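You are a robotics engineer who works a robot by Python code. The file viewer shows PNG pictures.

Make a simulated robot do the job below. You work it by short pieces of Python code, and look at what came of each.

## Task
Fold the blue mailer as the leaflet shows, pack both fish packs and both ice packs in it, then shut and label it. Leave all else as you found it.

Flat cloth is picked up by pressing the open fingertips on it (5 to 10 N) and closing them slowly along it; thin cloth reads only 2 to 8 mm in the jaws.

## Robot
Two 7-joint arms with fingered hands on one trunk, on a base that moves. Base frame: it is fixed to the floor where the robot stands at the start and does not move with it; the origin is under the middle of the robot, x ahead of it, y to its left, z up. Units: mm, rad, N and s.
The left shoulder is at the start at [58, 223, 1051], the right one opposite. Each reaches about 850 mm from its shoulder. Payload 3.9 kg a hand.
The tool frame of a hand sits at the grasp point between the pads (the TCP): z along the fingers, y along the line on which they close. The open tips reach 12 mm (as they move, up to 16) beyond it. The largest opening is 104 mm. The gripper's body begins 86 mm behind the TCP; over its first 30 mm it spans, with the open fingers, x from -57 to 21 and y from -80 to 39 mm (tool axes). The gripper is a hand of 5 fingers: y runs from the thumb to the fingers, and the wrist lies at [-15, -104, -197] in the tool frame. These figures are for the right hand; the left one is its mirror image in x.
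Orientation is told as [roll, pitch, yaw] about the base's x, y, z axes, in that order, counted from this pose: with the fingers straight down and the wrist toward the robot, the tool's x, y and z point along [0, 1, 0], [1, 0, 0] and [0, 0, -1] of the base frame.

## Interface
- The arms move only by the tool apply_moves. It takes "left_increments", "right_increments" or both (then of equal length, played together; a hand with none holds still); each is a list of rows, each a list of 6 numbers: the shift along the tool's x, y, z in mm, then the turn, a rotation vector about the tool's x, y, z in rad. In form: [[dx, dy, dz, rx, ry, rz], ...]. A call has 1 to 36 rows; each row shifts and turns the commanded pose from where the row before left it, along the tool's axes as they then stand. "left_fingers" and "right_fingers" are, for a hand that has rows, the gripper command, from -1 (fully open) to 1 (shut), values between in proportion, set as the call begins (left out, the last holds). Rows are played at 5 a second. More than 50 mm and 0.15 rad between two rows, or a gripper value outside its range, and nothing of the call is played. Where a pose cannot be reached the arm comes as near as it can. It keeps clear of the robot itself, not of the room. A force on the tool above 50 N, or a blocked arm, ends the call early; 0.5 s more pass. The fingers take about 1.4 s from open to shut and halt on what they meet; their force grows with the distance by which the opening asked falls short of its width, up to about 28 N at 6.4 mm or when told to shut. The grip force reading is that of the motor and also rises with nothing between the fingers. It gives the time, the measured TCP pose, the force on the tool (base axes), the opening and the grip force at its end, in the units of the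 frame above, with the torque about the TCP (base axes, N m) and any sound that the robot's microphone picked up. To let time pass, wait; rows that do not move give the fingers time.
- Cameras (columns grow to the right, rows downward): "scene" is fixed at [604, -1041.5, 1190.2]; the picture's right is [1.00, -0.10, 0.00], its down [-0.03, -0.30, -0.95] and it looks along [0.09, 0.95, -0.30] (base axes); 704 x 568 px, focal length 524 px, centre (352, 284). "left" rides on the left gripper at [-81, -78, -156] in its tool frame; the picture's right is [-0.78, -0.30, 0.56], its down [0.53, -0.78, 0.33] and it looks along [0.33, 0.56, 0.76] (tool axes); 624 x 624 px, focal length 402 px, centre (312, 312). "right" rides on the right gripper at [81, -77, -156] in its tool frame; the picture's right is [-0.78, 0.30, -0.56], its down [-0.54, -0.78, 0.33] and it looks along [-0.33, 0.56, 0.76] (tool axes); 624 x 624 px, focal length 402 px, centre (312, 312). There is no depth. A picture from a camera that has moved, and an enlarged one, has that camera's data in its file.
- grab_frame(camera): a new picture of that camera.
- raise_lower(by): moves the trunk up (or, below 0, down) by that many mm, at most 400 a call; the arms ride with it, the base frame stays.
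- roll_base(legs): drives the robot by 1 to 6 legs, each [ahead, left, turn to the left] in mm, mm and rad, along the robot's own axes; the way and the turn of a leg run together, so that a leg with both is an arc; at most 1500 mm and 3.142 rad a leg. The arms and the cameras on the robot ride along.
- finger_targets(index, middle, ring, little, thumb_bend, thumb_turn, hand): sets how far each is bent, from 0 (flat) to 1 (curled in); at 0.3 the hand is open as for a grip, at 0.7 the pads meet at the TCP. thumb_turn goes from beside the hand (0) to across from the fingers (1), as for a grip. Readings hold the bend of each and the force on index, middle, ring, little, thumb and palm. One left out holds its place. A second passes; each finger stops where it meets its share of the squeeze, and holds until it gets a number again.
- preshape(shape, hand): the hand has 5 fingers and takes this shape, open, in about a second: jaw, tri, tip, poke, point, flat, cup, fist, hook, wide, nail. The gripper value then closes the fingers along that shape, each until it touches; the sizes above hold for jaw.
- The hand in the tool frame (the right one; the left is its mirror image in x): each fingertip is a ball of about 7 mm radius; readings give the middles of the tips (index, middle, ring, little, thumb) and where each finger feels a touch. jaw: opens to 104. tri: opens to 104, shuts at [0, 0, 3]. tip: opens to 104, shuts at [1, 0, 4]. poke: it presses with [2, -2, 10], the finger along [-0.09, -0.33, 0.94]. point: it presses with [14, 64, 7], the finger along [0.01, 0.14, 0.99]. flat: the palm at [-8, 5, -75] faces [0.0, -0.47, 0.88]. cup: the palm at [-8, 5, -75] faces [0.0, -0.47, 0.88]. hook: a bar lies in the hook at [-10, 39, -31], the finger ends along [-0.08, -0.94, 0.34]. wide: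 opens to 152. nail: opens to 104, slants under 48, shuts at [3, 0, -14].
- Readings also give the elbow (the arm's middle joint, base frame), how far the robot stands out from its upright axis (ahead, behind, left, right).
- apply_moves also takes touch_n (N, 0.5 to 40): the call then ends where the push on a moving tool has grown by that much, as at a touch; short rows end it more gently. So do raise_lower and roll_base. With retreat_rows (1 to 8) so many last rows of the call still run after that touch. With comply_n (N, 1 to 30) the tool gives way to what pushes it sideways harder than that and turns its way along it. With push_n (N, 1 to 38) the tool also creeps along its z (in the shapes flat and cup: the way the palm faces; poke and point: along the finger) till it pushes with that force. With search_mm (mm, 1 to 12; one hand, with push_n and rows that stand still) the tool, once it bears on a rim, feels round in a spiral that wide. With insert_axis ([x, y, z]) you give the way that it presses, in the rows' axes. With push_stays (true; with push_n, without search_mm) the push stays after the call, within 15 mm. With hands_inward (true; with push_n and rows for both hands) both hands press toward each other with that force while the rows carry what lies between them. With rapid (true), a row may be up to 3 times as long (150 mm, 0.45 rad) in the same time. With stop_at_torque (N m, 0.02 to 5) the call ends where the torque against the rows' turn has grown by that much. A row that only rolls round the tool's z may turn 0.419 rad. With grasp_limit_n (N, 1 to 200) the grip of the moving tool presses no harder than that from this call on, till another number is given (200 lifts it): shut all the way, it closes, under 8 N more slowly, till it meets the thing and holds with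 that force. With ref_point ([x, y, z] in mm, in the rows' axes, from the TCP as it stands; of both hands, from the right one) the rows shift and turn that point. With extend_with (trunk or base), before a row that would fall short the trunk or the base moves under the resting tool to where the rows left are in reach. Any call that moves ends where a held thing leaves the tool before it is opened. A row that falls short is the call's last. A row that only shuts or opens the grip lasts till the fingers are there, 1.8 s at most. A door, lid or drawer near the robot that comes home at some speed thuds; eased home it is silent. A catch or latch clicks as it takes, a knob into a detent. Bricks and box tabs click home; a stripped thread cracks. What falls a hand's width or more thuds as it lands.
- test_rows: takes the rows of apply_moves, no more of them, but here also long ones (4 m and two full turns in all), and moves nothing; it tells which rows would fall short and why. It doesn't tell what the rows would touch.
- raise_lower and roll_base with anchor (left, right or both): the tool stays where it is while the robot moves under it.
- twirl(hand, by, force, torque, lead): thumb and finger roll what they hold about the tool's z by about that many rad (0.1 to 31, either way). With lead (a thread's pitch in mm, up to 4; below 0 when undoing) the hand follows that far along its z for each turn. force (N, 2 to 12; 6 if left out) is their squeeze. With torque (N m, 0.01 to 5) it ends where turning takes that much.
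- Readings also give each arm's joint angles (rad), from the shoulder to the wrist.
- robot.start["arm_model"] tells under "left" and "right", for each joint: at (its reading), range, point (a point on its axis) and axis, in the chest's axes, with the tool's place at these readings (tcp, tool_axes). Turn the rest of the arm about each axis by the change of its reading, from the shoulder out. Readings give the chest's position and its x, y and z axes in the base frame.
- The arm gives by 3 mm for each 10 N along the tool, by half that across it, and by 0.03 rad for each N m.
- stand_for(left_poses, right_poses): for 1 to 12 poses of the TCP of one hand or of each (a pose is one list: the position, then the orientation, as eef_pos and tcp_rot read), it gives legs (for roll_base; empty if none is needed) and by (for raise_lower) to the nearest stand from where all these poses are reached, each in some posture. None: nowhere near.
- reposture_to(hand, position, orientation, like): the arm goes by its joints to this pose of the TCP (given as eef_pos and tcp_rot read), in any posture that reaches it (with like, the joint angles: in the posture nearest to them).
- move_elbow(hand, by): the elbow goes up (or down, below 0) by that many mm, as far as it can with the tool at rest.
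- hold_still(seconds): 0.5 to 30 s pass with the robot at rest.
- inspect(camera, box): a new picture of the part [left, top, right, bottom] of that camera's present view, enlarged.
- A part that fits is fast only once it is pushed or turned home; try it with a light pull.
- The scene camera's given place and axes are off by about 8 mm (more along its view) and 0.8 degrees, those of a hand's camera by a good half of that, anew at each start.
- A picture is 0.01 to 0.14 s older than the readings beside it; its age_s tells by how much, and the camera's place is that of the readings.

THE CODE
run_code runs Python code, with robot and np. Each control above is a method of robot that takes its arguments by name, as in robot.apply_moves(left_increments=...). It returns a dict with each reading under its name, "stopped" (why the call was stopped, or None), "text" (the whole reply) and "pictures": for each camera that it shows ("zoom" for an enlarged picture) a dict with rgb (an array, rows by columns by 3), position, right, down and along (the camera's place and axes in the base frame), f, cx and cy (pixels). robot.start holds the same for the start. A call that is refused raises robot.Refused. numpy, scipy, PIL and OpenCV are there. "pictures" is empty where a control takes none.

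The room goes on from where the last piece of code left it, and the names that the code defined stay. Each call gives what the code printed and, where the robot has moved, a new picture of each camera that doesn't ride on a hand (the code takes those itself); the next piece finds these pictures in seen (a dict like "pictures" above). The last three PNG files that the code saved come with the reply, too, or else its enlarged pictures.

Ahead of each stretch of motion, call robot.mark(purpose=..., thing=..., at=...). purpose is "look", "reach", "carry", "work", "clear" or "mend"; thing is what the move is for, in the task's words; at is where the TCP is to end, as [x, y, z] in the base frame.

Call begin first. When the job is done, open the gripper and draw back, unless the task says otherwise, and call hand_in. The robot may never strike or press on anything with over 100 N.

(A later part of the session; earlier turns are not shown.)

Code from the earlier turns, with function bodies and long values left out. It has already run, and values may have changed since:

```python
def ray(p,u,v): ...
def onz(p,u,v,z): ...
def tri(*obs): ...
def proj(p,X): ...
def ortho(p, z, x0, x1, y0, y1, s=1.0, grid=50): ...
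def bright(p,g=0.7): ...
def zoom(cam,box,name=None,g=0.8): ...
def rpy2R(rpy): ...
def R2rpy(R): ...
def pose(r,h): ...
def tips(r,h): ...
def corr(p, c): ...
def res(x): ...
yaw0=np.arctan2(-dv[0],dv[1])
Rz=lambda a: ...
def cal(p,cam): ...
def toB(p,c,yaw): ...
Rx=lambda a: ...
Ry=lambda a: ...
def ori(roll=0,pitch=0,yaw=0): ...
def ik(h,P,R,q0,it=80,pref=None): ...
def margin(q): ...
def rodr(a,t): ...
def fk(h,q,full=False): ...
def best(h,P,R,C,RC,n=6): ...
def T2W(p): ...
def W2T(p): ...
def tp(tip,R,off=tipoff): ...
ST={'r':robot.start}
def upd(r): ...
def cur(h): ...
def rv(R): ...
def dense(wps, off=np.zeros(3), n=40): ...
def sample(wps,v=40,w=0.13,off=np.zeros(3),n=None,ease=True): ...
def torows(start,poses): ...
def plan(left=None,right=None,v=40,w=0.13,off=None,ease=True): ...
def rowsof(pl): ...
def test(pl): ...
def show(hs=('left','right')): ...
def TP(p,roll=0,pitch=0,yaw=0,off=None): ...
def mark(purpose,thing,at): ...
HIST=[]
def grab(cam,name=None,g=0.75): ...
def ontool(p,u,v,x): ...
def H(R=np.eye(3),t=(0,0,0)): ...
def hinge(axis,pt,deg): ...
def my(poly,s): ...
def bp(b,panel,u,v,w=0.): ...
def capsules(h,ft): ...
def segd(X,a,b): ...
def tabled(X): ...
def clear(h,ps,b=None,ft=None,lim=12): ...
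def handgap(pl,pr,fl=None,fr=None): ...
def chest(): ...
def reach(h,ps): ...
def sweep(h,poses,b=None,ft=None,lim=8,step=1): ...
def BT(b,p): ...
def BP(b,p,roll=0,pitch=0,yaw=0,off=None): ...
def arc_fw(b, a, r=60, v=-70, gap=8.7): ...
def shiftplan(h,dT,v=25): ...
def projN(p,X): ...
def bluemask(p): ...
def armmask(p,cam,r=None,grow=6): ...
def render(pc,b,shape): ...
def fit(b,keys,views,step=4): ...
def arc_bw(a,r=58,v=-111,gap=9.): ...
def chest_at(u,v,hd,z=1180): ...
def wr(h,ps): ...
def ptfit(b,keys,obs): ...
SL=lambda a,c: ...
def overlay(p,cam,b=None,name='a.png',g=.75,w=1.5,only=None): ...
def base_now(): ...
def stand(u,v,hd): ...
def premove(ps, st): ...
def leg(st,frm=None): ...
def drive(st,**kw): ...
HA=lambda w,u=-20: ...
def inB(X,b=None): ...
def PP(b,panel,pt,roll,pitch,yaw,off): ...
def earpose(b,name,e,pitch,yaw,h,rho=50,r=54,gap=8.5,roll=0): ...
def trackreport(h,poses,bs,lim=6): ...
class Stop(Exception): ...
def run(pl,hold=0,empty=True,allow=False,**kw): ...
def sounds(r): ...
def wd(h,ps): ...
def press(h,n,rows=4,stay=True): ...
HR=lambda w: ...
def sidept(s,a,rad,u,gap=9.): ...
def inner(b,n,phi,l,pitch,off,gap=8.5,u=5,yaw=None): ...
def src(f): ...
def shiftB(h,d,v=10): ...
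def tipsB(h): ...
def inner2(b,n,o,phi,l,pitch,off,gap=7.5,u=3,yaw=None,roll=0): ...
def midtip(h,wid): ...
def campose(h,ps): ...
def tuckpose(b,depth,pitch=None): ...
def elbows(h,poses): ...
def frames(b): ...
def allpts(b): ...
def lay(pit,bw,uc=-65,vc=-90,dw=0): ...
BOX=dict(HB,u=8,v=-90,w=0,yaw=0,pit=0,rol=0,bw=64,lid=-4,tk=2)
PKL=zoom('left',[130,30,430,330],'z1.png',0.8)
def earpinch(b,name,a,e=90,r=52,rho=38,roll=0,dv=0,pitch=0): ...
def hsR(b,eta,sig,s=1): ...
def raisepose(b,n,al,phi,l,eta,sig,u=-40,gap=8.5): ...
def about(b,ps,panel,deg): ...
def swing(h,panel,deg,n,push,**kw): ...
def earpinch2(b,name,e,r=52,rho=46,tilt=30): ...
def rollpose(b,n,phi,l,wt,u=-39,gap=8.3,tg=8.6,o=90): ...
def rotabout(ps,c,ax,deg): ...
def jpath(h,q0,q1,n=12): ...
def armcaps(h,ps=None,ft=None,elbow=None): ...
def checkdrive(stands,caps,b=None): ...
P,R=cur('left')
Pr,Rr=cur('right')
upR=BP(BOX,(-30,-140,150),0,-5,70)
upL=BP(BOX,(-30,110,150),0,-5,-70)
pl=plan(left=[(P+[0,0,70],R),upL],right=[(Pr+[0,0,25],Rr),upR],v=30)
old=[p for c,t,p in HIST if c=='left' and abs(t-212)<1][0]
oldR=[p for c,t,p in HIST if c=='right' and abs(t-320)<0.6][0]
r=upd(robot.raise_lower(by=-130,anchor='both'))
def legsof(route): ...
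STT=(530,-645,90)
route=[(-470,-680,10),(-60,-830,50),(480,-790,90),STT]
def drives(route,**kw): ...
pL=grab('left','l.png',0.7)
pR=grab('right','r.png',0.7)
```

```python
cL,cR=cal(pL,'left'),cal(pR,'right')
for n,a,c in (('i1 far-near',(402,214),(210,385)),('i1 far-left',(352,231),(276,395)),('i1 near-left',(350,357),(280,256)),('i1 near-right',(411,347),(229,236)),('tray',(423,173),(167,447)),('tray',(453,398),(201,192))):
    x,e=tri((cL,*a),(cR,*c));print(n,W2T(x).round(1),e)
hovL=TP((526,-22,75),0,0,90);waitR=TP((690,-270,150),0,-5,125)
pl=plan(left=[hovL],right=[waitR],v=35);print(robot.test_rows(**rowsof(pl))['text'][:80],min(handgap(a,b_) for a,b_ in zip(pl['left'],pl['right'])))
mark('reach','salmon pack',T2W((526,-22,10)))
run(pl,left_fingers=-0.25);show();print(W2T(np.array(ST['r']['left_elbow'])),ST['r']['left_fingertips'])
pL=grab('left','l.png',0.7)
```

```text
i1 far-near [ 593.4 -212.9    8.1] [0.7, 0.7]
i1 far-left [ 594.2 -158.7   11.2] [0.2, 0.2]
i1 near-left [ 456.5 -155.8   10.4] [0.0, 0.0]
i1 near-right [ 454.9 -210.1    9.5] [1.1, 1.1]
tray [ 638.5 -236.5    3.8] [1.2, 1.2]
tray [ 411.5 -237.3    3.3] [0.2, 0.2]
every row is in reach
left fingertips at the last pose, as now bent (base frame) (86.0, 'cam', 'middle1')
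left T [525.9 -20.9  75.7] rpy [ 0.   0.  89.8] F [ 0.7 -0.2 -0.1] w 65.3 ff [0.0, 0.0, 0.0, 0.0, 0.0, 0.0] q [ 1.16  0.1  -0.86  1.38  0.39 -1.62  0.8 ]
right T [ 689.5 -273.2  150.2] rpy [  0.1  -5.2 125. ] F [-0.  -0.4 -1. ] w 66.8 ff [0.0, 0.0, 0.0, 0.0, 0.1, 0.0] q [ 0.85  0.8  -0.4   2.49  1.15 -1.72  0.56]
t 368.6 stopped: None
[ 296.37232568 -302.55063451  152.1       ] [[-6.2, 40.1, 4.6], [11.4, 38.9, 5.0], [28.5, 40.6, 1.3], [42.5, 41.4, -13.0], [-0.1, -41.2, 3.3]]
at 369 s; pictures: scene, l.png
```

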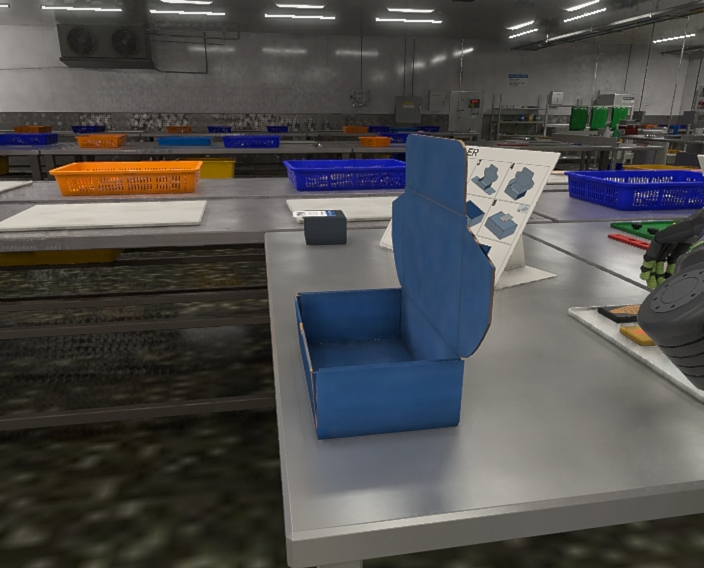

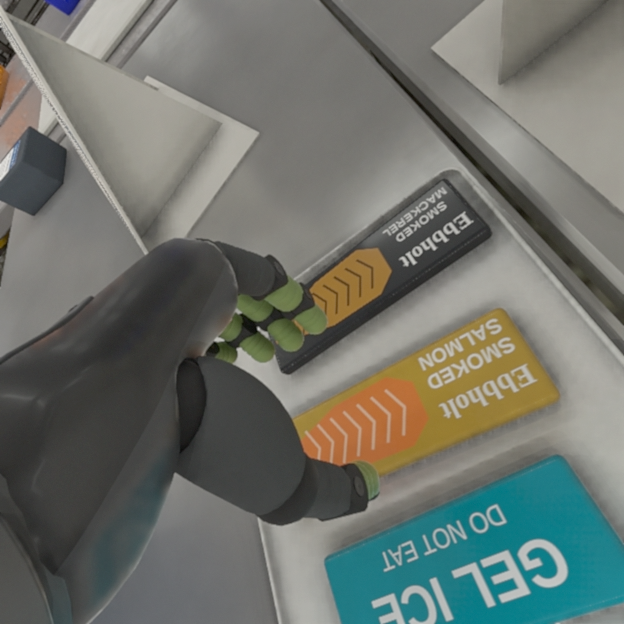

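```python
z1=zoom('left',[400,150,600,350],'z1.png',0.7);z2=zoom('left',[424,280,624,480],'z2.png',0.7)
cL=cal(pL,'left')
for z in (11,13):
  print(z,'sal',[W2T(onz(cL,x,y,853.2+z))[:2].round(1).tolist() for x,y in ((502,308),(559,392),(293,417),(385,470))],'mac',[W2T(onz(cL,x,y,853.2+z))[:2].round(1).tolist() for x,y in ((444,179),(490,228),(281,368),(310,282))],'ice2',[W2T(onz(cL,x,y,853.2+z))[:2].round(1).tolist() for x,y in ((560,454),(325,557))])
for z in (3,6): print('rim',z,[W2T(onz(cL,x,y,853.2+z))[:2].round(1).tolist() for x,y in ((448,170),(370,222),(300,272),(540,262),(610,345))])
```

```text
11 sal [[611.1, -0.9], [609.7, -52.3], [462.1, 6.5], [511.0, -49.8]] mac [[629.2, 99.7], [631.9, 46.9], [463.9, 44.9], [510.6, 95.6]] ice2 [[594.5, -76.3], [456.7, -77.8]]
13 sal [[611.0, -1.7], [609.6, -52.7], [463.4, 5.6], [511.8, -50.2]] mac [[629.0, 98.0], [631.7, 45.6], [465.1, 43.6], [511.4, 93.9]] ice2 [[594.6, -76.5], [458.0, -78.0]]
rim 3 [[635.7, 111.3], [571.3, 115.7], [502.3, 117.5], [641.6, 14.9], [641.0, -41.5]]
rim 6 [[635.3, 108.6], [571.7, 113.0], [503.6, 114.8], [641.1, 13.5], [640.5, -42.2]]
at 369 s; pictures: z1.png, z2.png
```

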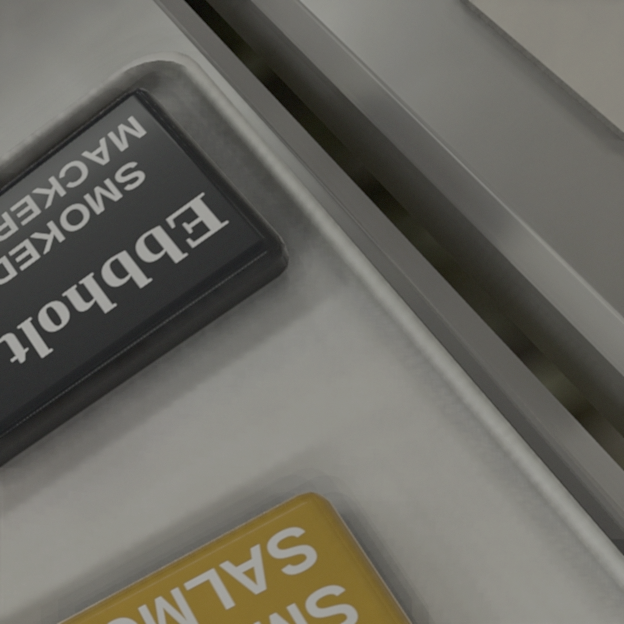

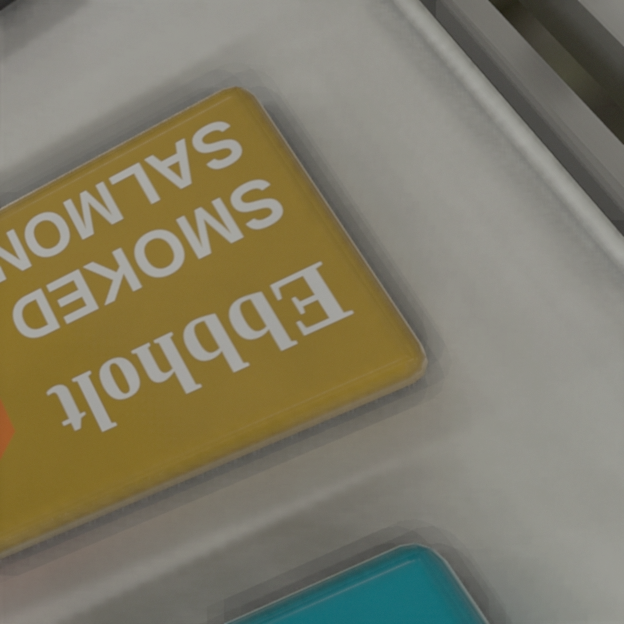

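```python
import inspect as _i
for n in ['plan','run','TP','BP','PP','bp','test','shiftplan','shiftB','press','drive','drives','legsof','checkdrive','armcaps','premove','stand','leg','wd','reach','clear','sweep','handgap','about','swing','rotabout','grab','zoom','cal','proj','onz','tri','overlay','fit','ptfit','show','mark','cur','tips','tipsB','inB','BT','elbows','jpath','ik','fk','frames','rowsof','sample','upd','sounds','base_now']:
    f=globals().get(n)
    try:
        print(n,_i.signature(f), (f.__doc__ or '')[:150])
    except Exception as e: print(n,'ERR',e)
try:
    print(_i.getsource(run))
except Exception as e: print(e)
show()
print(BOX)
```

```text
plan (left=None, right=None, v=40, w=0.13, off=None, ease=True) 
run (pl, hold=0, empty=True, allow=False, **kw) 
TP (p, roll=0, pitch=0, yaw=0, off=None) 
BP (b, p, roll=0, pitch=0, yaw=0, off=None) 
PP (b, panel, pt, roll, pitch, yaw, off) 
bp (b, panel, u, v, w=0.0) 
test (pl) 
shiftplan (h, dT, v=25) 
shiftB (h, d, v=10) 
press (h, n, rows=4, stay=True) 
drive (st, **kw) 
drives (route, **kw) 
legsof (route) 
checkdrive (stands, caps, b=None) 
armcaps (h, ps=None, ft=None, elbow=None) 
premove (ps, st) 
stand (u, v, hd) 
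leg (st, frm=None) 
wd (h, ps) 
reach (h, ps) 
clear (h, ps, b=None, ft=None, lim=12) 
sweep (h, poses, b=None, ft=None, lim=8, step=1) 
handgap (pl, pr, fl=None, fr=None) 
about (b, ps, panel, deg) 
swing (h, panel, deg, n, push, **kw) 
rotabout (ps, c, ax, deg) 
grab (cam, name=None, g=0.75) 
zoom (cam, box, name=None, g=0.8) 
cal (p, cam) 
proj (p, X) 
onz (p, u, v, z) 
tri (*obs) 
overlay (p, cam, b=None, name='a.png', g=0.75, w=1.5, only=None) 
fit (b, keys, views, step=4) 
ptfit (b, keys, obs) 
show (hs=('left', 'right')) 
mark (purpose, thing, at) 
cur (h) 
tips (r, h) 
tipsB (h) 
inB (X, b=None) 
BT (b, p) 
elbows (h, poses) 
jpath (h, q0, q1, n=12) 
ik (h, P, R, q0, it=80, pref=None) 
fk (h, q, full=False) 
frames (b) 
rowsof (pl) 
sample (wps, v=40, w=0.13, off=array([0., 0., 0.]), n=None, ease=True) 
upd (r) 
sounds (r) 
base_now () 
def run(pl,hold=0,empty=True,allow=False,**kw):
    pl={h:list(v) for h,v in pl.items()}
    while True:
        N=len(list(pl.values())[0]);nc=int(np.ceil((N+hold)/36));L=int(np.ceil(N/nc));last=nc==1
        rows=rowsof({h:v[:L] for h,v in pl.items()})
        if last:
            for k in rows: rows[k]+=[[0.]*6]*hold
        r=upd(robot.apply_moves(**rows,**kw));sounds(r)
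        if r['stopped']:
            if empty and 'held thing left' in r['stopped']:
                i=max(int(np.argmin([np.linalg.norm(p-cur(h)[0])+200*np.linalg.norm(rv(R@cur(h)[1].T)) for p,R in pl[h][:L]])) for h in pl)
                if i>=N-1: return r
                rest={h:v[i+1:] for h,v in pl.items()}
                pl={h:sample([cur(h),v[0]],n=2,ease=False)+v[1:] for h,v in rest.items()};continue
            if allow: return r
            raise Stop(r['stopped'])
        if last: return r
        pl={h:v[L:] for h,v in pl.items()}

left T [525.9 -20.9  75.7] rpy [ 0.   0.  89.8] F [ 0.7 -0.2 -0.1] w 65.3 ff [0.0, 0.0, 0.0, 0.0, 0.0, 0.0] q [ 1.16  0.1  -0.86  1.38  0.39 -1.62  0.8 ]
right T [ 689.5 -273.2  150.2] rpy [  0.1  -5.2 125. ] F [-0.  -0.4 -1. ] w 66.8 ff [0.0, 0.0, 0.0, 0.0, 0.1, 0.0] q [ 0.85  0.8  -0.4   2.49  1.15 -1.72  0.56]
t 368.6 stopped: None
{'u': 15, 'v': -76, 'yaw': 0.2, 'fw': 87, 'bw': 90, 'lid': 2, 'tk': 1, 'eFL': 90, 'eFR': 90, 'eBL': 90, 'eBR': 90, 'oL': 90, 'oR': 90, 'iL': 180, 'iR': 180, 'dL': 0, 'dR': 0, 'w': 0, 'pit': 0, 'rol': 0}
at 369 s; pictures: none, as the robot has not moved
```

```python
pl_=grab('left','l.png');pr_=grab('right','r.png');ps_=grab('scene','s.png')
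```

```text
at 369 s; pictures: l.png, r.png, s.png
```

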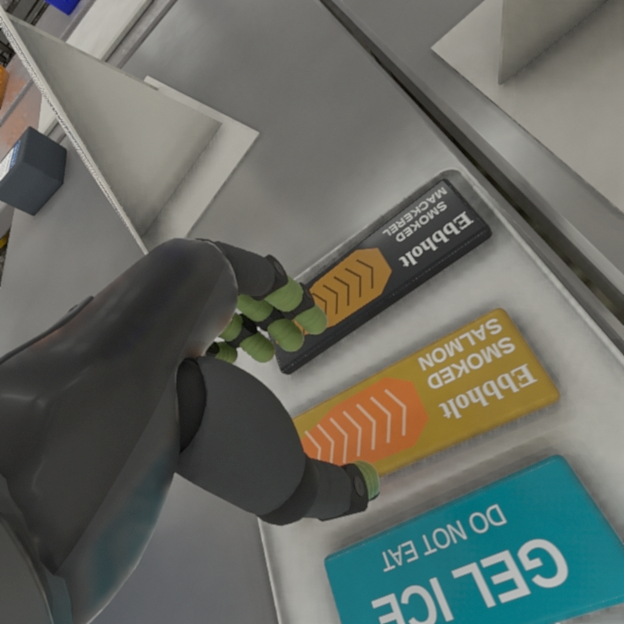

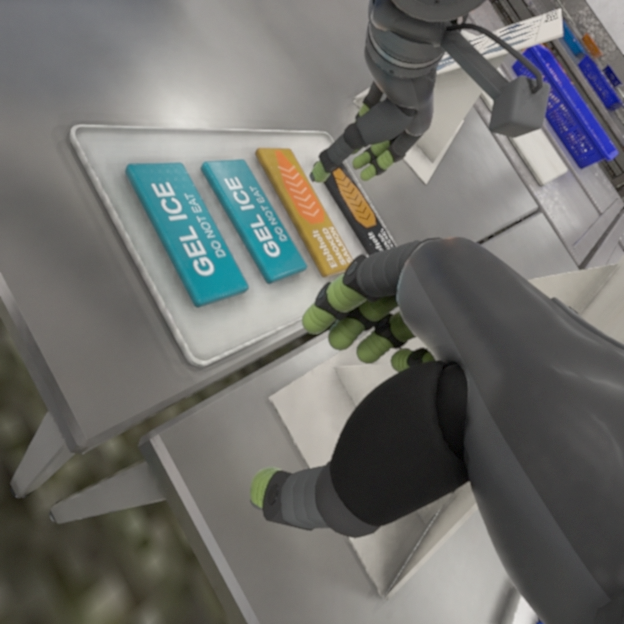

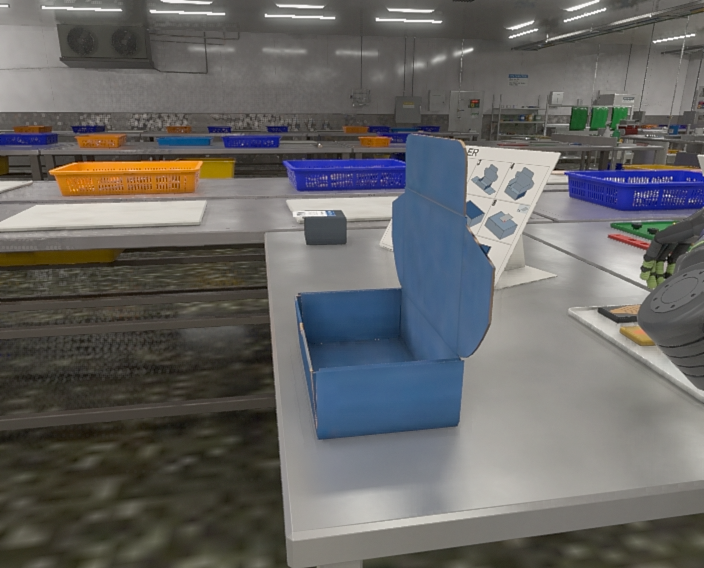

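```python
pc=cal(pl_,'left');z=T2W([0,0,12])[2]
for nm,px in dict(s1=(503,307),s2=(562,399),s3=(381,475),s4=(297,417),m1=(449,176),m2=(493,231),m3=(285,372),i1=(562,455),i2=(324,557)).items():
    print(nm,W2T(onz(pc,*px,z)).round(1))
pc=cal(pr_,'right')
for nm,px in dict(s1=(255,149),s2=(291,148),s3=(323,277),i2a=(202,161),i2b=(241,159),i2c=(307,267),i2d=(268,283),i1a=(125,164),i1b=(183,163),i1c=(249,288),i1d=(196,307)).items():
    print(nm,W2T(onz(pc,*px,z)).round(1))
```

```text
s1 [611.8  -1.1  12. ]
s2 [608.9 -55.8  12. ]
s3 [508.  -51.5  12. ]
s4 [465.8   4.6  12. ]
m1 [632.6  98.4  12. ]
m2 [632.   43.3  12. ]
m3 [466.8  39.5  12. ]
i1 [595.1 -77.1  12. ]
i2 [456.7 -77.7  12. ]
s1 [443.1 -55.1  12. ]
s2 [442.6   5.   12. ]
s3 [609.2 -64.5  12. ]
i2a [ 456. -134.   12.]
i2b [455.6 -83.5  12. ]
i2c [593.  -78.6  12. ]
i2d [ 595.6 -137.6   12. ]
i1a [ 455.7 -212.3   12. ]
i1b [ 457.3 -156.3   12. ]
i1c [ 594.2 -160.7   12. ]
i1d [ 594.9 -218.3   12. ]
at 369 s; pictures: none, as the robot has not moved
```

```python
g=TP((524,-24,12.0),0,0,88)
mark('reach','salmon fish pack',g[0])
r=run(plan(left=[TP((524,-24,50),0,0,88),TP((524,-24,24),0,0,88)],v=25))
r=run(plan(left=[g],v=5,ease=False),touch_n=3,allow=True)
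show(('left',));print(W2T(tips(ST['r'],'left')[0]).round(1),[W2T(t).round(1).tolist() for t in tips(ST['r'],'left')])
p=grab('left','l.png');p=grab('right','r.png')
```

```text
> stopped in row 3 (left hand): the force on the tool changed by as much as was asked; the commanded pose now lies on the row's line, as far along as the tool got
left T [523.7 -24.1  12. ] rpy [ 0.2 -0.3 88.3] F [ 0.1 -0.3  0. ] w 65.3 ff [0.0, 0.2, 0.0, 0.1, 0.4, 0.0] q [ 1.04  0.12 -0.89  1.37  0.34 -1.49  0.8 ]
t 371.1 stopped: stopped in row 3 (left hand): the force on the tool changed by as much as was asked; the commanded pose now lies on the row's line, as far along as the tool got
[531.1  15.8   7.6] [[531.1, 15.8, 7.6], [513.7, 16.3, 7.5], [496.4, 17.3, 11.0], [482.5, 18.4, 25.4], [522.6, -65.3, 8.5]]
at 371 s; pictures: scene, l.png, r.png
```

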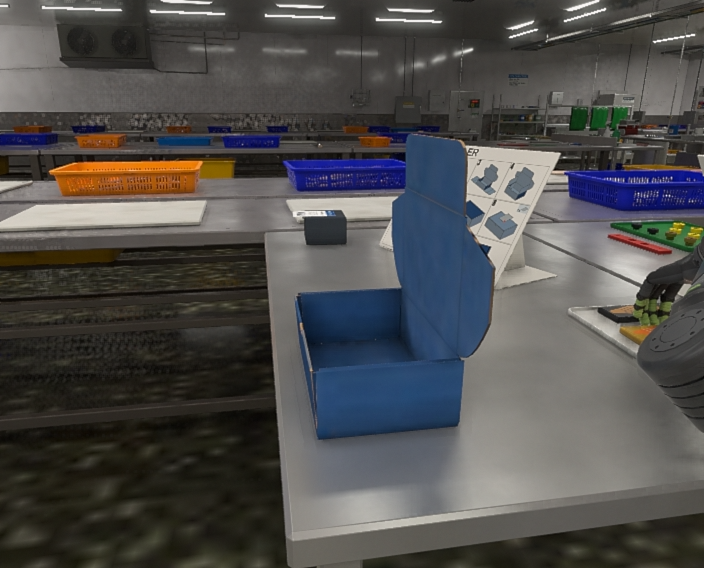

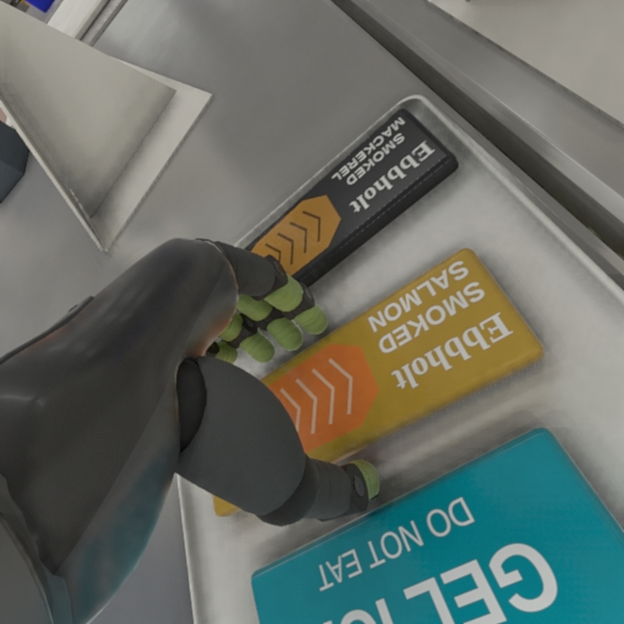

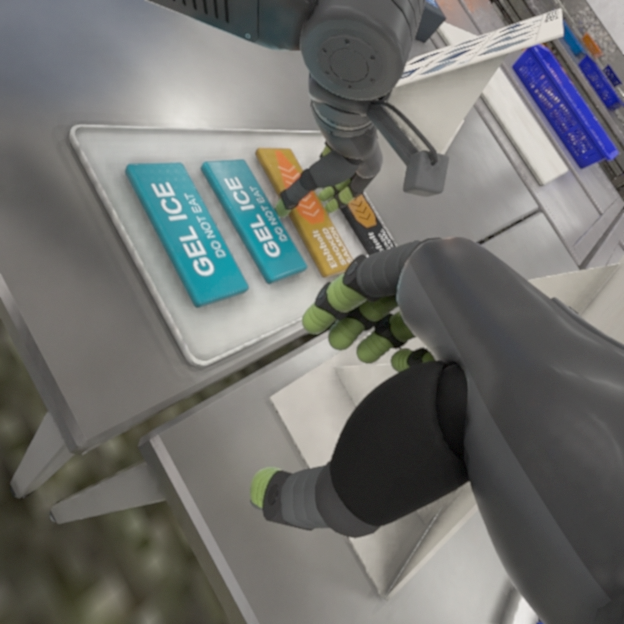

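```python
r=upd(robot.apply_moves(left_increments=[[0]*6]*2,left_fingers=1.0,grasp_limit_n=16));sounds(r)
show(('left',));print(r['left_fingertips'],r.get('left_touch'),r['left_finger_force'],r['left_wrist_torque'])
p=grab('left','l.png')
```

```text
left T [523.2 -24.2  12.3] rpy [ 0.2 -0.3 88.3] F [0.  0.5 0.5] w 52.5 ff [1.0, 0.5, 1.8, 0.0, 3.9, 0.0] q [ 1.04  0.12 -0.89  1.38  0.34 -1.49  0.8 ]
t 372.1 stopped: None
[[-5.6, 31.4, 3.7], [11.7, 31.5, 4.6], [28.3, 30.3, 1.0], [42.0, 28.5, -11.8], [-0.4, -37.0, 3.2]] [[-5.6, 25.3, 4.7], [10.6, 25.2, 3.6], [28.0, 24.7, 1.2], None, [-0.6, -32.1, 4.0]] 15.5 [-0.04, 0.01, -0.05]
at 372 s; pictures: scene, l.png
```

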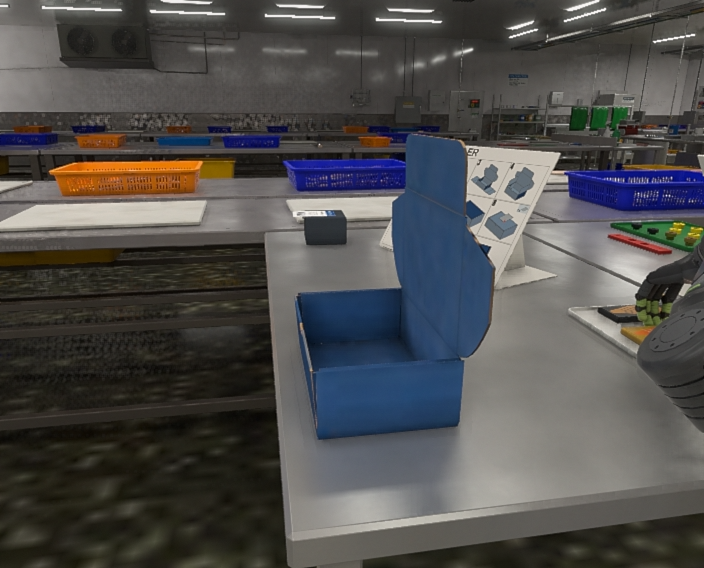

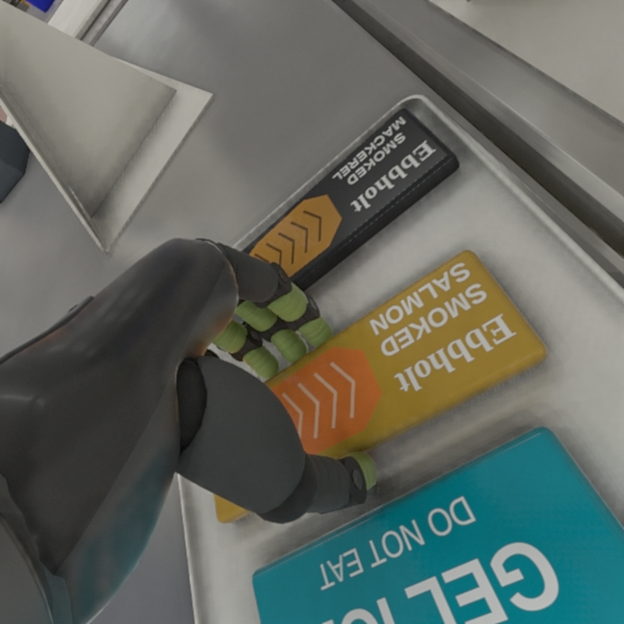

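```python
P,R=cur('left');t=W2T(P)
LC=TP((345,-165,135),0,0,90)
L=[(T2W(t+[0,0,45]),R),TP((470,-70,125),0,0,89),LC]
Rr=[TP((670,-250,150),0,-5,121),TP((590,-60,130),0,0,100),TP((549,69,70),0,0,91)]
pl=plan(left=L,right=Rr,v=40)
test(pl)
print(min(handgap(a,b) for a,b in zip(pl['left'],pl['right'])))
for h in pl:
    for e in elbows(h,pl[h])[::2]: print(h,e)
print(elbows('right',pl['right']+[TP((549,69,12),0,0,91)])[-1],wd('right',TP((549,69,12),0,0,91)),wd('left',LC))
```

```text
TEST 11 every row is in reach
left fingertips at the last pose, as now bent (base frame): [[1030.0, -441.0, 985.0], [1013.0, -442.0, 985.0], [997.0, -444.0, 988.0], [983.0, -446.0, 1000.0], [1030.0, -509.0, 986.0]]
right fingertips at the last pose, as now bent (base frame): [[1202.0, -184.0, 919.0], [1219.0, -182.0, 919.0], [1236.0, -181.0, 923.0], [1250.0, -181.0, 934.0], [1216.0, -265.0, 920.0]]
(-26.7, 'cam', 'cam')
left ([275.0, -307.0, 141.0], 0, [1.13, 0.16, -1.0, 1.38, 0.44, -1.48, 0.88])
left ([244.0, -287.0, 210.0], 0, [1.36, 0.27, -1.19, 1.46, 0.7, -1.5, 1.02])
left ([189.0, -294.0, 272.0], 0, [1.57, 0.44, -1.39, 1.65, 0.93, -1.47, 1.16])
left ([136.0, -321.0, 302.0], 0, [1.68, 0.63, -1.5, 1.87, 1.02, -1.44, 1.25])
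left ([88.0, -359.0, 310.0], 0, [1.72, 0.81, -1.53, 2.05, 1.06, -1.42, 1.26])
left ([55.0, -394.0, 307.0], 0, [1.72, 0.96, -1.52, 2.16, 1.07, -1.42, 1.24])
right ([1015.0, -418.0, 198.0], 0, [1.09, 0.94, -0.74, 2.45, 1.14, -1.51, 0.72])
right ([983.0, -363.0, 254.0], 0, [1.45, 0.81, -1.18, 2.22, 1.06, -1.42, 0.93])
right ([937.0, -324.0, 284.0], 0, [1.6, 0.64, -1.38, 1.92, 1.04, -1.36, 1.01])
right ([880.0, -295.0, 291.0], 0, [1.63, 0.44, -1.46, 1.57, 1.03, -1.32, 1.01])
right ([817.0, -277.0, 274.0], 0, [1.58, 0.24, -1.45, 1.19, 0.97, -1.24, 0.93])
right ([754.0, -273.0, 257.0], 0, [1.52, 0.05, -1.39, 0.8, 0.92, -1.14, 0.81])
([747.0, -278.0, 224.0], 0, [1.42, 0.03, -1.38, 0.75, 0.84, -1.06, 0.81]) 601 332
at 372 s; pictures: scene
```

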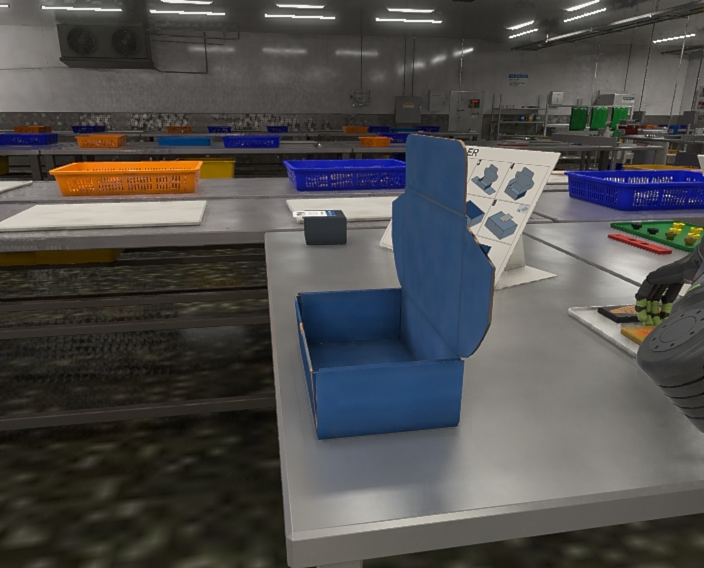

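```python
P,R=cur('left');t=W2T(P)
LC=TP((385,-25,135),0,0,90)
L=[(T2W(t+[0,0,45]),R),TP((480,-25,120),0,0,89),LC]
Rr=[TP((685,-270,150),0,-5,123),TP((640,-240,125),0,-2,108),TP((527,-186,55),0,0,89)]
pl=plan(left=L,right=Rr,v=30)
test(pl)
print([handgap(a,b)[0] for a,b in zip(pl['left'],pl['right'])])
for h in pl:
    for e in elbows(h,pl[h])[::2]: print(h,e)
print(elbows('right',pl['right']+[TP((527,-186,12),0,0,89)])[-1],wd('right',TP((527,-186,12),0,0,89)),wd('left',LC))
```

```text
TEST 9 every row is in reach
left fingertips at the last pose, as now bent (base frame): [[1060.0, -298.0, 985.0], [1043.0, -299.0, 985.0], [1026.0, -302.0, 988.0], [1012.0, -304.0, 1001.0], [1060.0, -366.0, 986.0]]
right fingertips at the last pose, as now bent (base frame): [[1201.0, -439.0, 903.0], [1218.0, -438.0, 903.0], [1235.0, -437.0, 908.0], [1249.0, -439.0, 919.0], [1211.0, -521.0, 904.0]]
[83.0, 69.9, 77.6, 84.9, 97.9, 110.5, 122.1, 117.6, 116.1]
left ([276.0, -308.0, 140.0], 0, [1.13, 0.16, -1.0, 1.38, 0.44, -1.48, 0.88])
left ([250.0, -286.0, 207.0], 0, [1.35, 0.25, -1.18, 1.41, 0.69, -1.48, 1.0])
left ([210.0, -287.0, 263.0], 0, [1.54, 0.37, -1.34, 1.47, 0.9, -1.43, 1.05])
left ([166.0, -304.0, 286.0], 0, [1.61, 0.52, -1.41, 1.54, 1.0, -1.37, 1.03])
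left ([138.0, -320.0, 291.0], 0, [1.63, 0.62, -1.43, 1.57, 1.04, -1.33, 0.98])
right ([1021.0, -425.0, 200.0], 0, [1.09, 0.97, -0.72, 2.49, 1.16, -1.51, 0.74])
right ([990.0, -369.0, 259.0], 0, [1.48, 0.84, -1.27, 2.4, 1.0, -1.51, 1.17])
right ([941.0, -327.0, 291.0], 0, [1.64, 0.65, -1.55, 2.28, 0.93, -1.49, 1.44])
right ([884.0, -296.0, 299.0], 0, [1.67, 0.45, -1.67, 2.12, 0.9, -1.51, 1.64])
right ([840.0, -281.0, 296.0], 0, [1.67, 0.31, -1.72, 1.98, 0.9, -1.52, 1.75])
([839.0, -283.0, 259.0], 0, [1.55, 0.31, -1.75, 1.96, 0.78, -1.51, 1.75]) 386 475
at 372 s; pictures: scene
```

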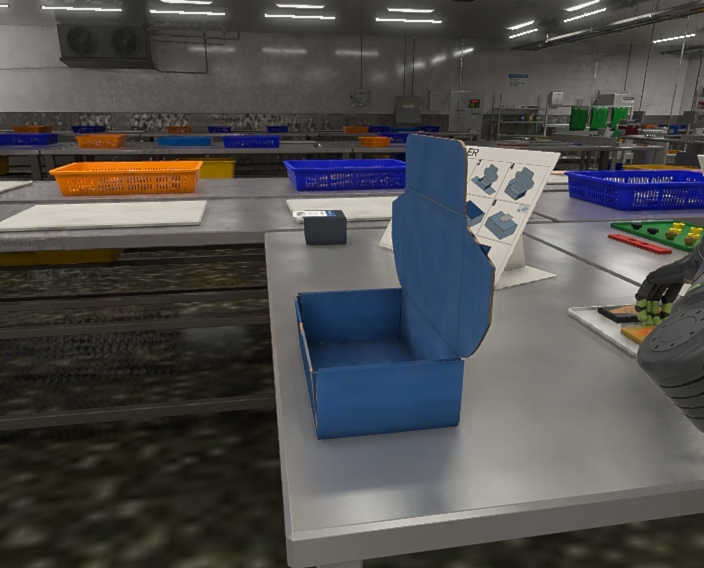

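```python
LC=TP((410,-25,130),0,0,90)
L=[(T2W(t+[0,0,45]),R),TP((485,-25,118),0,0,89),LC]
pl=plan(left=L,right=Rr,v=24)
print([handgap(a,b)[0] for a,b in zip(pl['left'],pl['right'])])
mark('carry','salmon fish pack',LC[0])
r=run(pl,empty=False,allow=True)
show();print(W2T(np.array(r['left_elbow'])).round(0),W2T(np.array(r['right_elbow'])).round(0),r['left_touch'],r['left_wrist_torque'])
pl_=grab('left','l.png');pr_=grab('right','r.png')
```

```text
[82.2, 67.4, 68.8, 74.9, 82.2, 94.3, 105.2, 112.2, 107.4, 105.6]
left T [412.  -22.8 130.4] rpy [-0.3  0.3 89.9] F [ 0.4  0.7 -1. ] w 48.5 ff [8.0, 4.8, 2.3, 0.0, 14.9, 0.1] q [ 1.24  0.39 -0.83  1.55  0.64 -1.65  0.74]
right T [ 526.2 -183.8   53. ] rpy [ 0.   0.  88.9] F [ 1.   0.2 -0.6] w 66.8 ff [0.0, 0.0, 0.0, 0.1, 0.1, 0.1] q [ 1.18  0.26 -1.23  1.98  0.55 -1.87  1.38]
t 375.4 stopped: None
[ 203. -306.  184.] [ 824. -305.  154.] [[-5.9, 26.1, 4.6], [11.4, 26.2, 4.5], [27.7, 25.6, -0.4], None, [0.1, -30.2, 3.1]] [0.01, 0.0, 0.03]
at 375 s; pictures: scene, l.png, r.png
```

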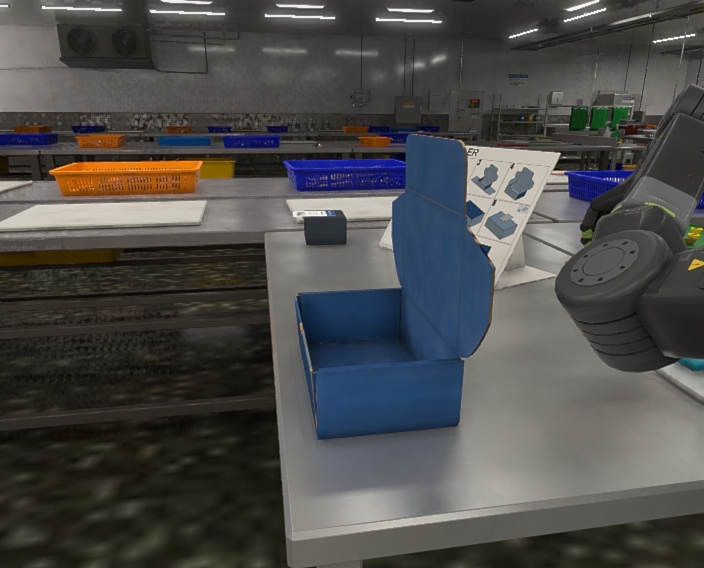

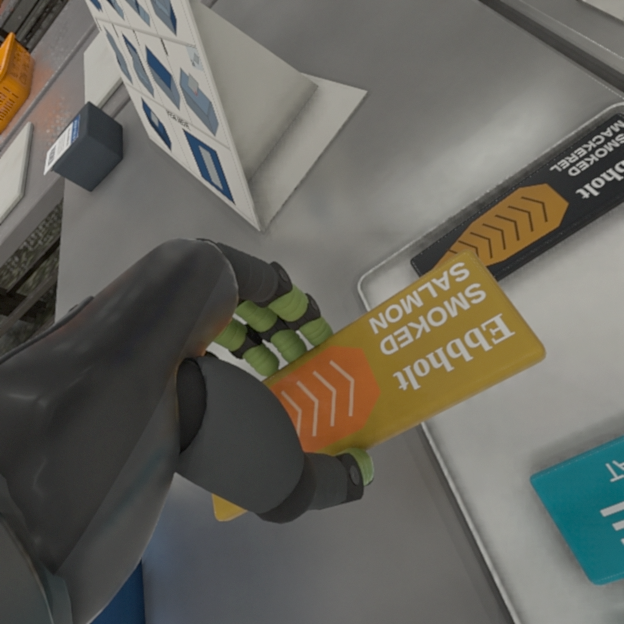

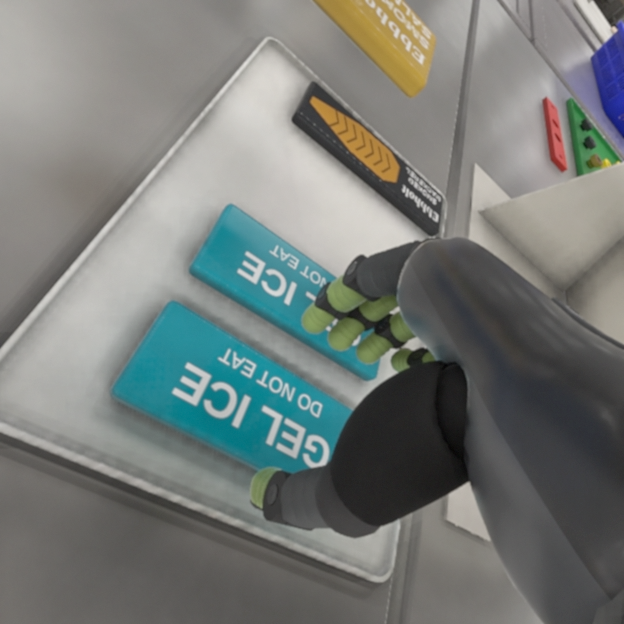

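```python
pc=cal(pr_,'right');z=T2W([0,0,12])[2]
for nm,px in dict(a=(169,298),b=(109,395),c=(353,409),d=(255,468),i2a=(230,203),i2b=(188,270),i2c=(372,380)).items():
    print(nm,W2T(onz(pc,*px,z)).round(1))
z=T2W([0,0,4])[2]
for nm,px in dict(r1=(100,466),r2=(230,520),r3=(340,565),r1o=(100,474),r2o=(230,528)).items():
    print(nm,W2T(onz(pc,*px,z)).round(1))
zz=zoom('right',(60,260,380,580),'z.png')
```

```text
a [ 454.8 -157.9   12. ]
b [ 454.8 -213.1   12. ]
c [ 581.6 -159.6   12. ]
d [ 532.4 -215.    12. ]
i2a [455.9 -80.5  12. ]
i2b [ 455.5 -137.7   12. ]
i2c [ 590.9 -134.3   12. ]
r1 [ 467.3 -239.     4. ]
r2 [ 532.8 -239.6    4. ]
r3 [ 603.  -240.1    4. ]
r1o [ 468.9 -241.7    4. ]
r2o [ 534.2 -242.8    4. ]
at 375 s; pictures: z.png
```

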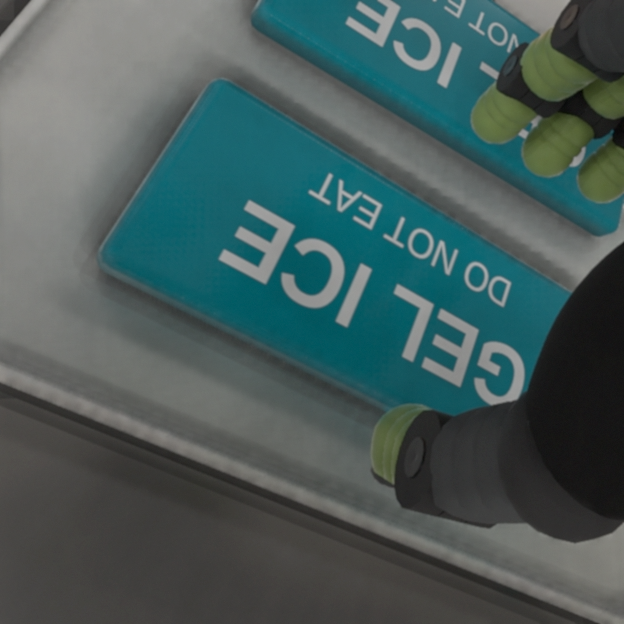

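```python
g=TP((526,-186.5,12.0),0,0,89.2)
mark('reach','ice pack',g[0])
r=run(plan(right=[TP((526,-186.5,40),0,0,89.2),TP((526,-186.5,22),0,0,89.2)],v=20),empty=False)
r=run(plan(right=[g],v=5,ease=False),touch_n=3,allow=True,empty=False)
show(('right',));tt=[W2T(t).round(1).tolist() for t in tips(ST['r'],'right')];print(tt)
if tt[0][2]<10.5:
    r=upd(robot.apply_moves(right_increments=[[0]*6]*3,right_fingers=1.0,grasp_limit_n=16));sounds(r)
    show();print(r['right_fingertips'],r.get('right_touch'),r['right_finger_force'],r['right_wrist_torque'])
p=grab('right','r.png')
```

```text
right T [ 526.2 -186.6   12.6] rpy [-0.2 -0.1 88.8] F [ 0.2 -0.   2.6] w 67.0 ff [0.1, 2.7, 0.0, 0.0, 0.1, 0.1] q [ 1.11  0.28 -1.29  1.96  0.47 -1.8   1.39]
t 377.5 stopped: None
[[521.5, -144.8, 8.7], [538.7, -145.2, 8.6], [555.4, -145.8, 12.7], [567.9, -148.5, 23.6], [525.6, -227.4, 9.0]]
left T [410.1 -23.7 130.4] rpy [-0.3  0.3 89.9] F [ 0.1  0.3 -0.7] w 48.6 ff [8.4, 4.8, 1.9, 0.0, 15.1, 0.1] q [ 1.24  0.39 -0.83  1.55  0.65 -1.65  0.74]
right T [ 525.9 -186.8   12.6] rpy [-0.1 -0.1 88.9] F [ 0.5 -0.1  2.7] w 50.6 ff [7.9, 3.1, 2.0, 0.0, 13.9, 0.0] q [ 1.11  0.28 -1.29  1.96  0.47 -1.8   1.39]
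t 378.9 stopped: None
[[5.9, 31.8, 3.9], [-10.3, 31.8, 3.5], [-27.8, 30.9, 0.1], [-42.7, 43.2, -11.8], [-0.3, -34.0, 3.1]] [[7.3, 27.9, 5.0], [-10.1, 26.9, 5.0], [-27.7, 25.7, -0.3], None, [1.8, -30.6, 4.9]] 16.1 [-0.07, -0.01, -0.01]
at 379 s; pictures: scene, r.png
```

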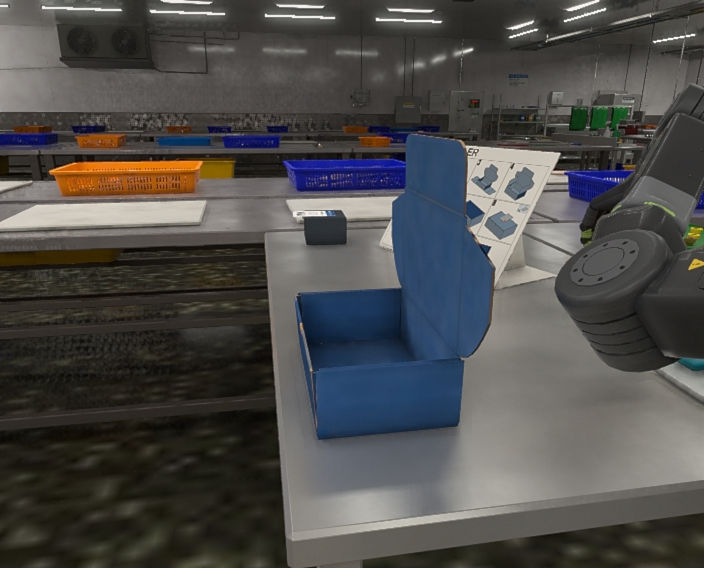

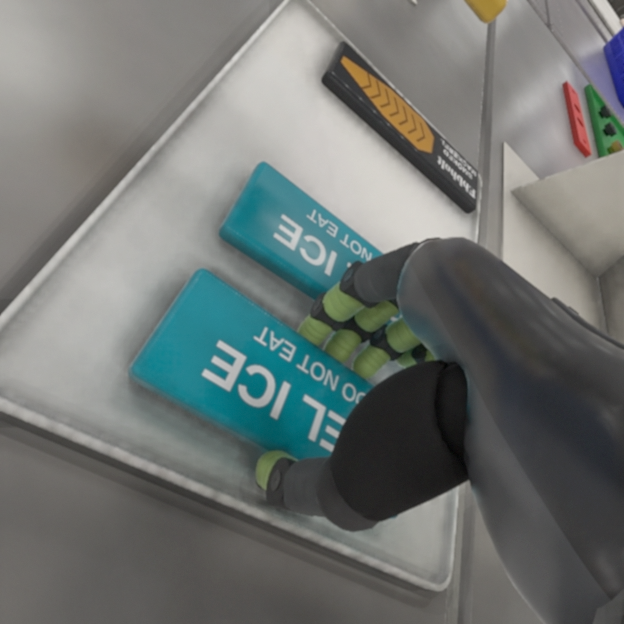

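```python
P,R=cur('right');t=W2T(P)
LC=TP((368,-160,140),0,0,90);RC_=TP((645,-262,140),0,0,90)
pl=plan(left=[LC],right=[(T2W(t+[0,0,40]),R),TP((590,-225,120),0,0,90),RC_],v=25)
test(pl);print([handgap(a,b)[0] for a,b in zip(pl['left'],pl['right'])])
def packcap(ps,L): return [('pack',ps[0]+ps[1]@np.array([-L/2+25,0,5]),ps[0]+ps[1]@np.array([L/2-25,0,5]),30)]
eL=T2W([110,-400,190]);eR=T2W([960,-420,190])
caps=armcaps('left',LC,elbow=eL)+armcaps('right',RC_,elbow=eR)+packcap(LC,180)+packcap(RC_,150)
for route in ([(480,-800,90),(-60,-850,50),(-480,-680,10),(-485,-200,0)],[(500,-810,90),(-60,-870,50),(-500,-660,5),(-485,-200,0)]):
    checkdrive(route,caps);print(np.round(legsof(route),2).tolist())
```

```text
TEST 10 every row is in reach
left fingertips at the last pose, as now bent (base frame): [[1053.0, -437.0, 989.0], [1037.0, -437.0, 989.0], [1020.0, -438.0, 993.0], [1006.0, -443.0, 1005.0], [1053.0, -502.0, 989.0]]
right fingertips at the last pose, as now bent (base frame): [[1325.0, -515.0, 989.0], [1342.0, -514.0, 989.0], [1359.0, -514.0, 993.0], [1373.0, -500.0, 1005.0], [1336.0, -581.0, 990.0]]
[121.8, 98.5, 80.4, 75.5, 74.4, 70.1, 72.2, 80.1, 92.8, 100.4]
{'box': (25, 'pack', 3, 8), 'leg': (350, 0, 0)}
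[[-170.57, 54.32, -0.0], [-236.45, 500.43, -0.7], [-284.47, 364.58, -0.7], [36.9, 479.22, -0.17]]
{'box': (25, 'pack', 3, 8), 'leg': (350, 0, 0)}
[[-180.57, 34.32, -0.0], [-253.02, 516.12, -0.7], [-300.99, 399.63, -0.79], [35.06, 459.05, -0.09]]
at 379 s; pictures: scene
```

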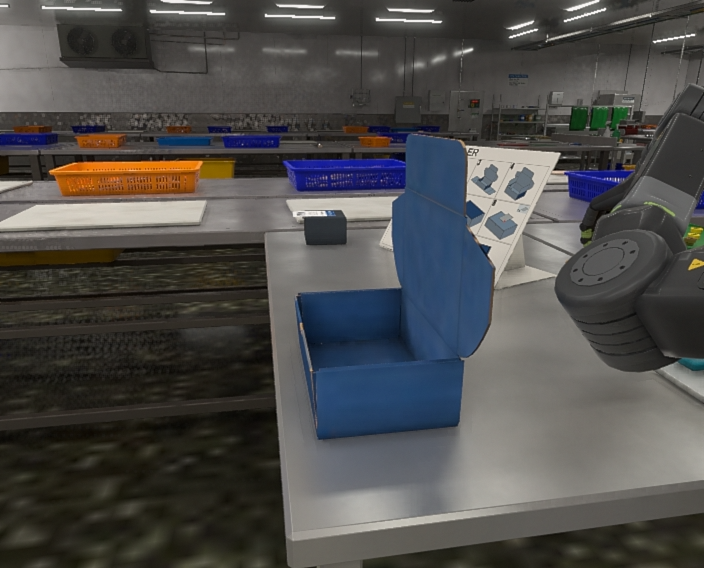

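```python
mark('carry','ice pack',RC_[0])
r=run(pl,empty=False,allow=True)
show();print(W2T(np.array(r['left_elbow'])).round(0),W2T(np.array(r['right_elbow'])).round(0),r['right_touch'])
ok=r['stopped'] is None and r['right_gripper_width']>45 and r['left_gripper_width']>45
if ok:
    route=[(480,-800,90),(-60,-850,50),(-480,-680,10),(-485,-200,0)]
    checkdrive(route,armcaps('left')+armcaps('right')+packcap(cur('left'),180)+packcap(cur('right'),150))
    mark('carry','salmon fish pack and ice pack',T2W([-15,-35,140]))
    r=drives(route[:3]);print(r['stopped'])
    if r['stopped'] is None:
        r=drive(route[3])
    show()
pl_=grab('left','l.png');pr_=grab('right','r.png')
```

```text
left T [ 368.  -159.1  142. ] rpy [-0.1 -0.3 89.9] F [ 0.4 -0.2 -0.9] w 48.2 ff [8.0, 5.2, 2.2, 0.0, 15.4, 0.0] q [ 1.19  0.73 -0.85  2.14  0.86 -1.81  1.03]
right T [ 644.4 -261.   139.5] rpy [ 0.1  0.2 90.4] F [ 1.  -0.6 -0.3] w 49.2 ff [8.1, 4.8, 2.1, 0.1, 15.0, 0.0] q [ 1.65  0.72 -1.37  2.43  1.09 -1.76  1.61]
t 381.4 stopped: None
[ 107. -361.  191.] [ 958. -341.  293.] [[6.1, 26.8, 3.5], [-9.4, 25.7, 4.7], [-27.4, 25.8, 0.4], None, [-0.4, -29.3, 2.8]]
{'box': (27, 'pack', 3, 7), 'leg': (350, 0, 0)}
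base T [-492.1 -663.5] 8.6
None
base T [-478.5 -211.4] -0.1
left T [ -9.7 -43.  141.5] rpy [-0.1 -0.1 -0. ] F [-0.4  0.9 -1.4] w 47.7 ff [8.8, 4.6, 1.9, 0.0, 15.2, 0.0] q [ 1.19  0.73 -0.85  2.14  0.86 -1.81  1.03]
right T [-110.2 -318.1  138.4] rpy [0.1 0.3 0.4] F [-0.3  0.2 -2.3] w 48.4 ff [8.0, 4.7, 2.5, 0.0, 15.1, 0.1] q [ 1.65  0.72 -1.37  2.43  1.09 -1.76  1.61]
t 391.9 stopped: None
at 392 s; pictures: scene, l.png, r.png
```

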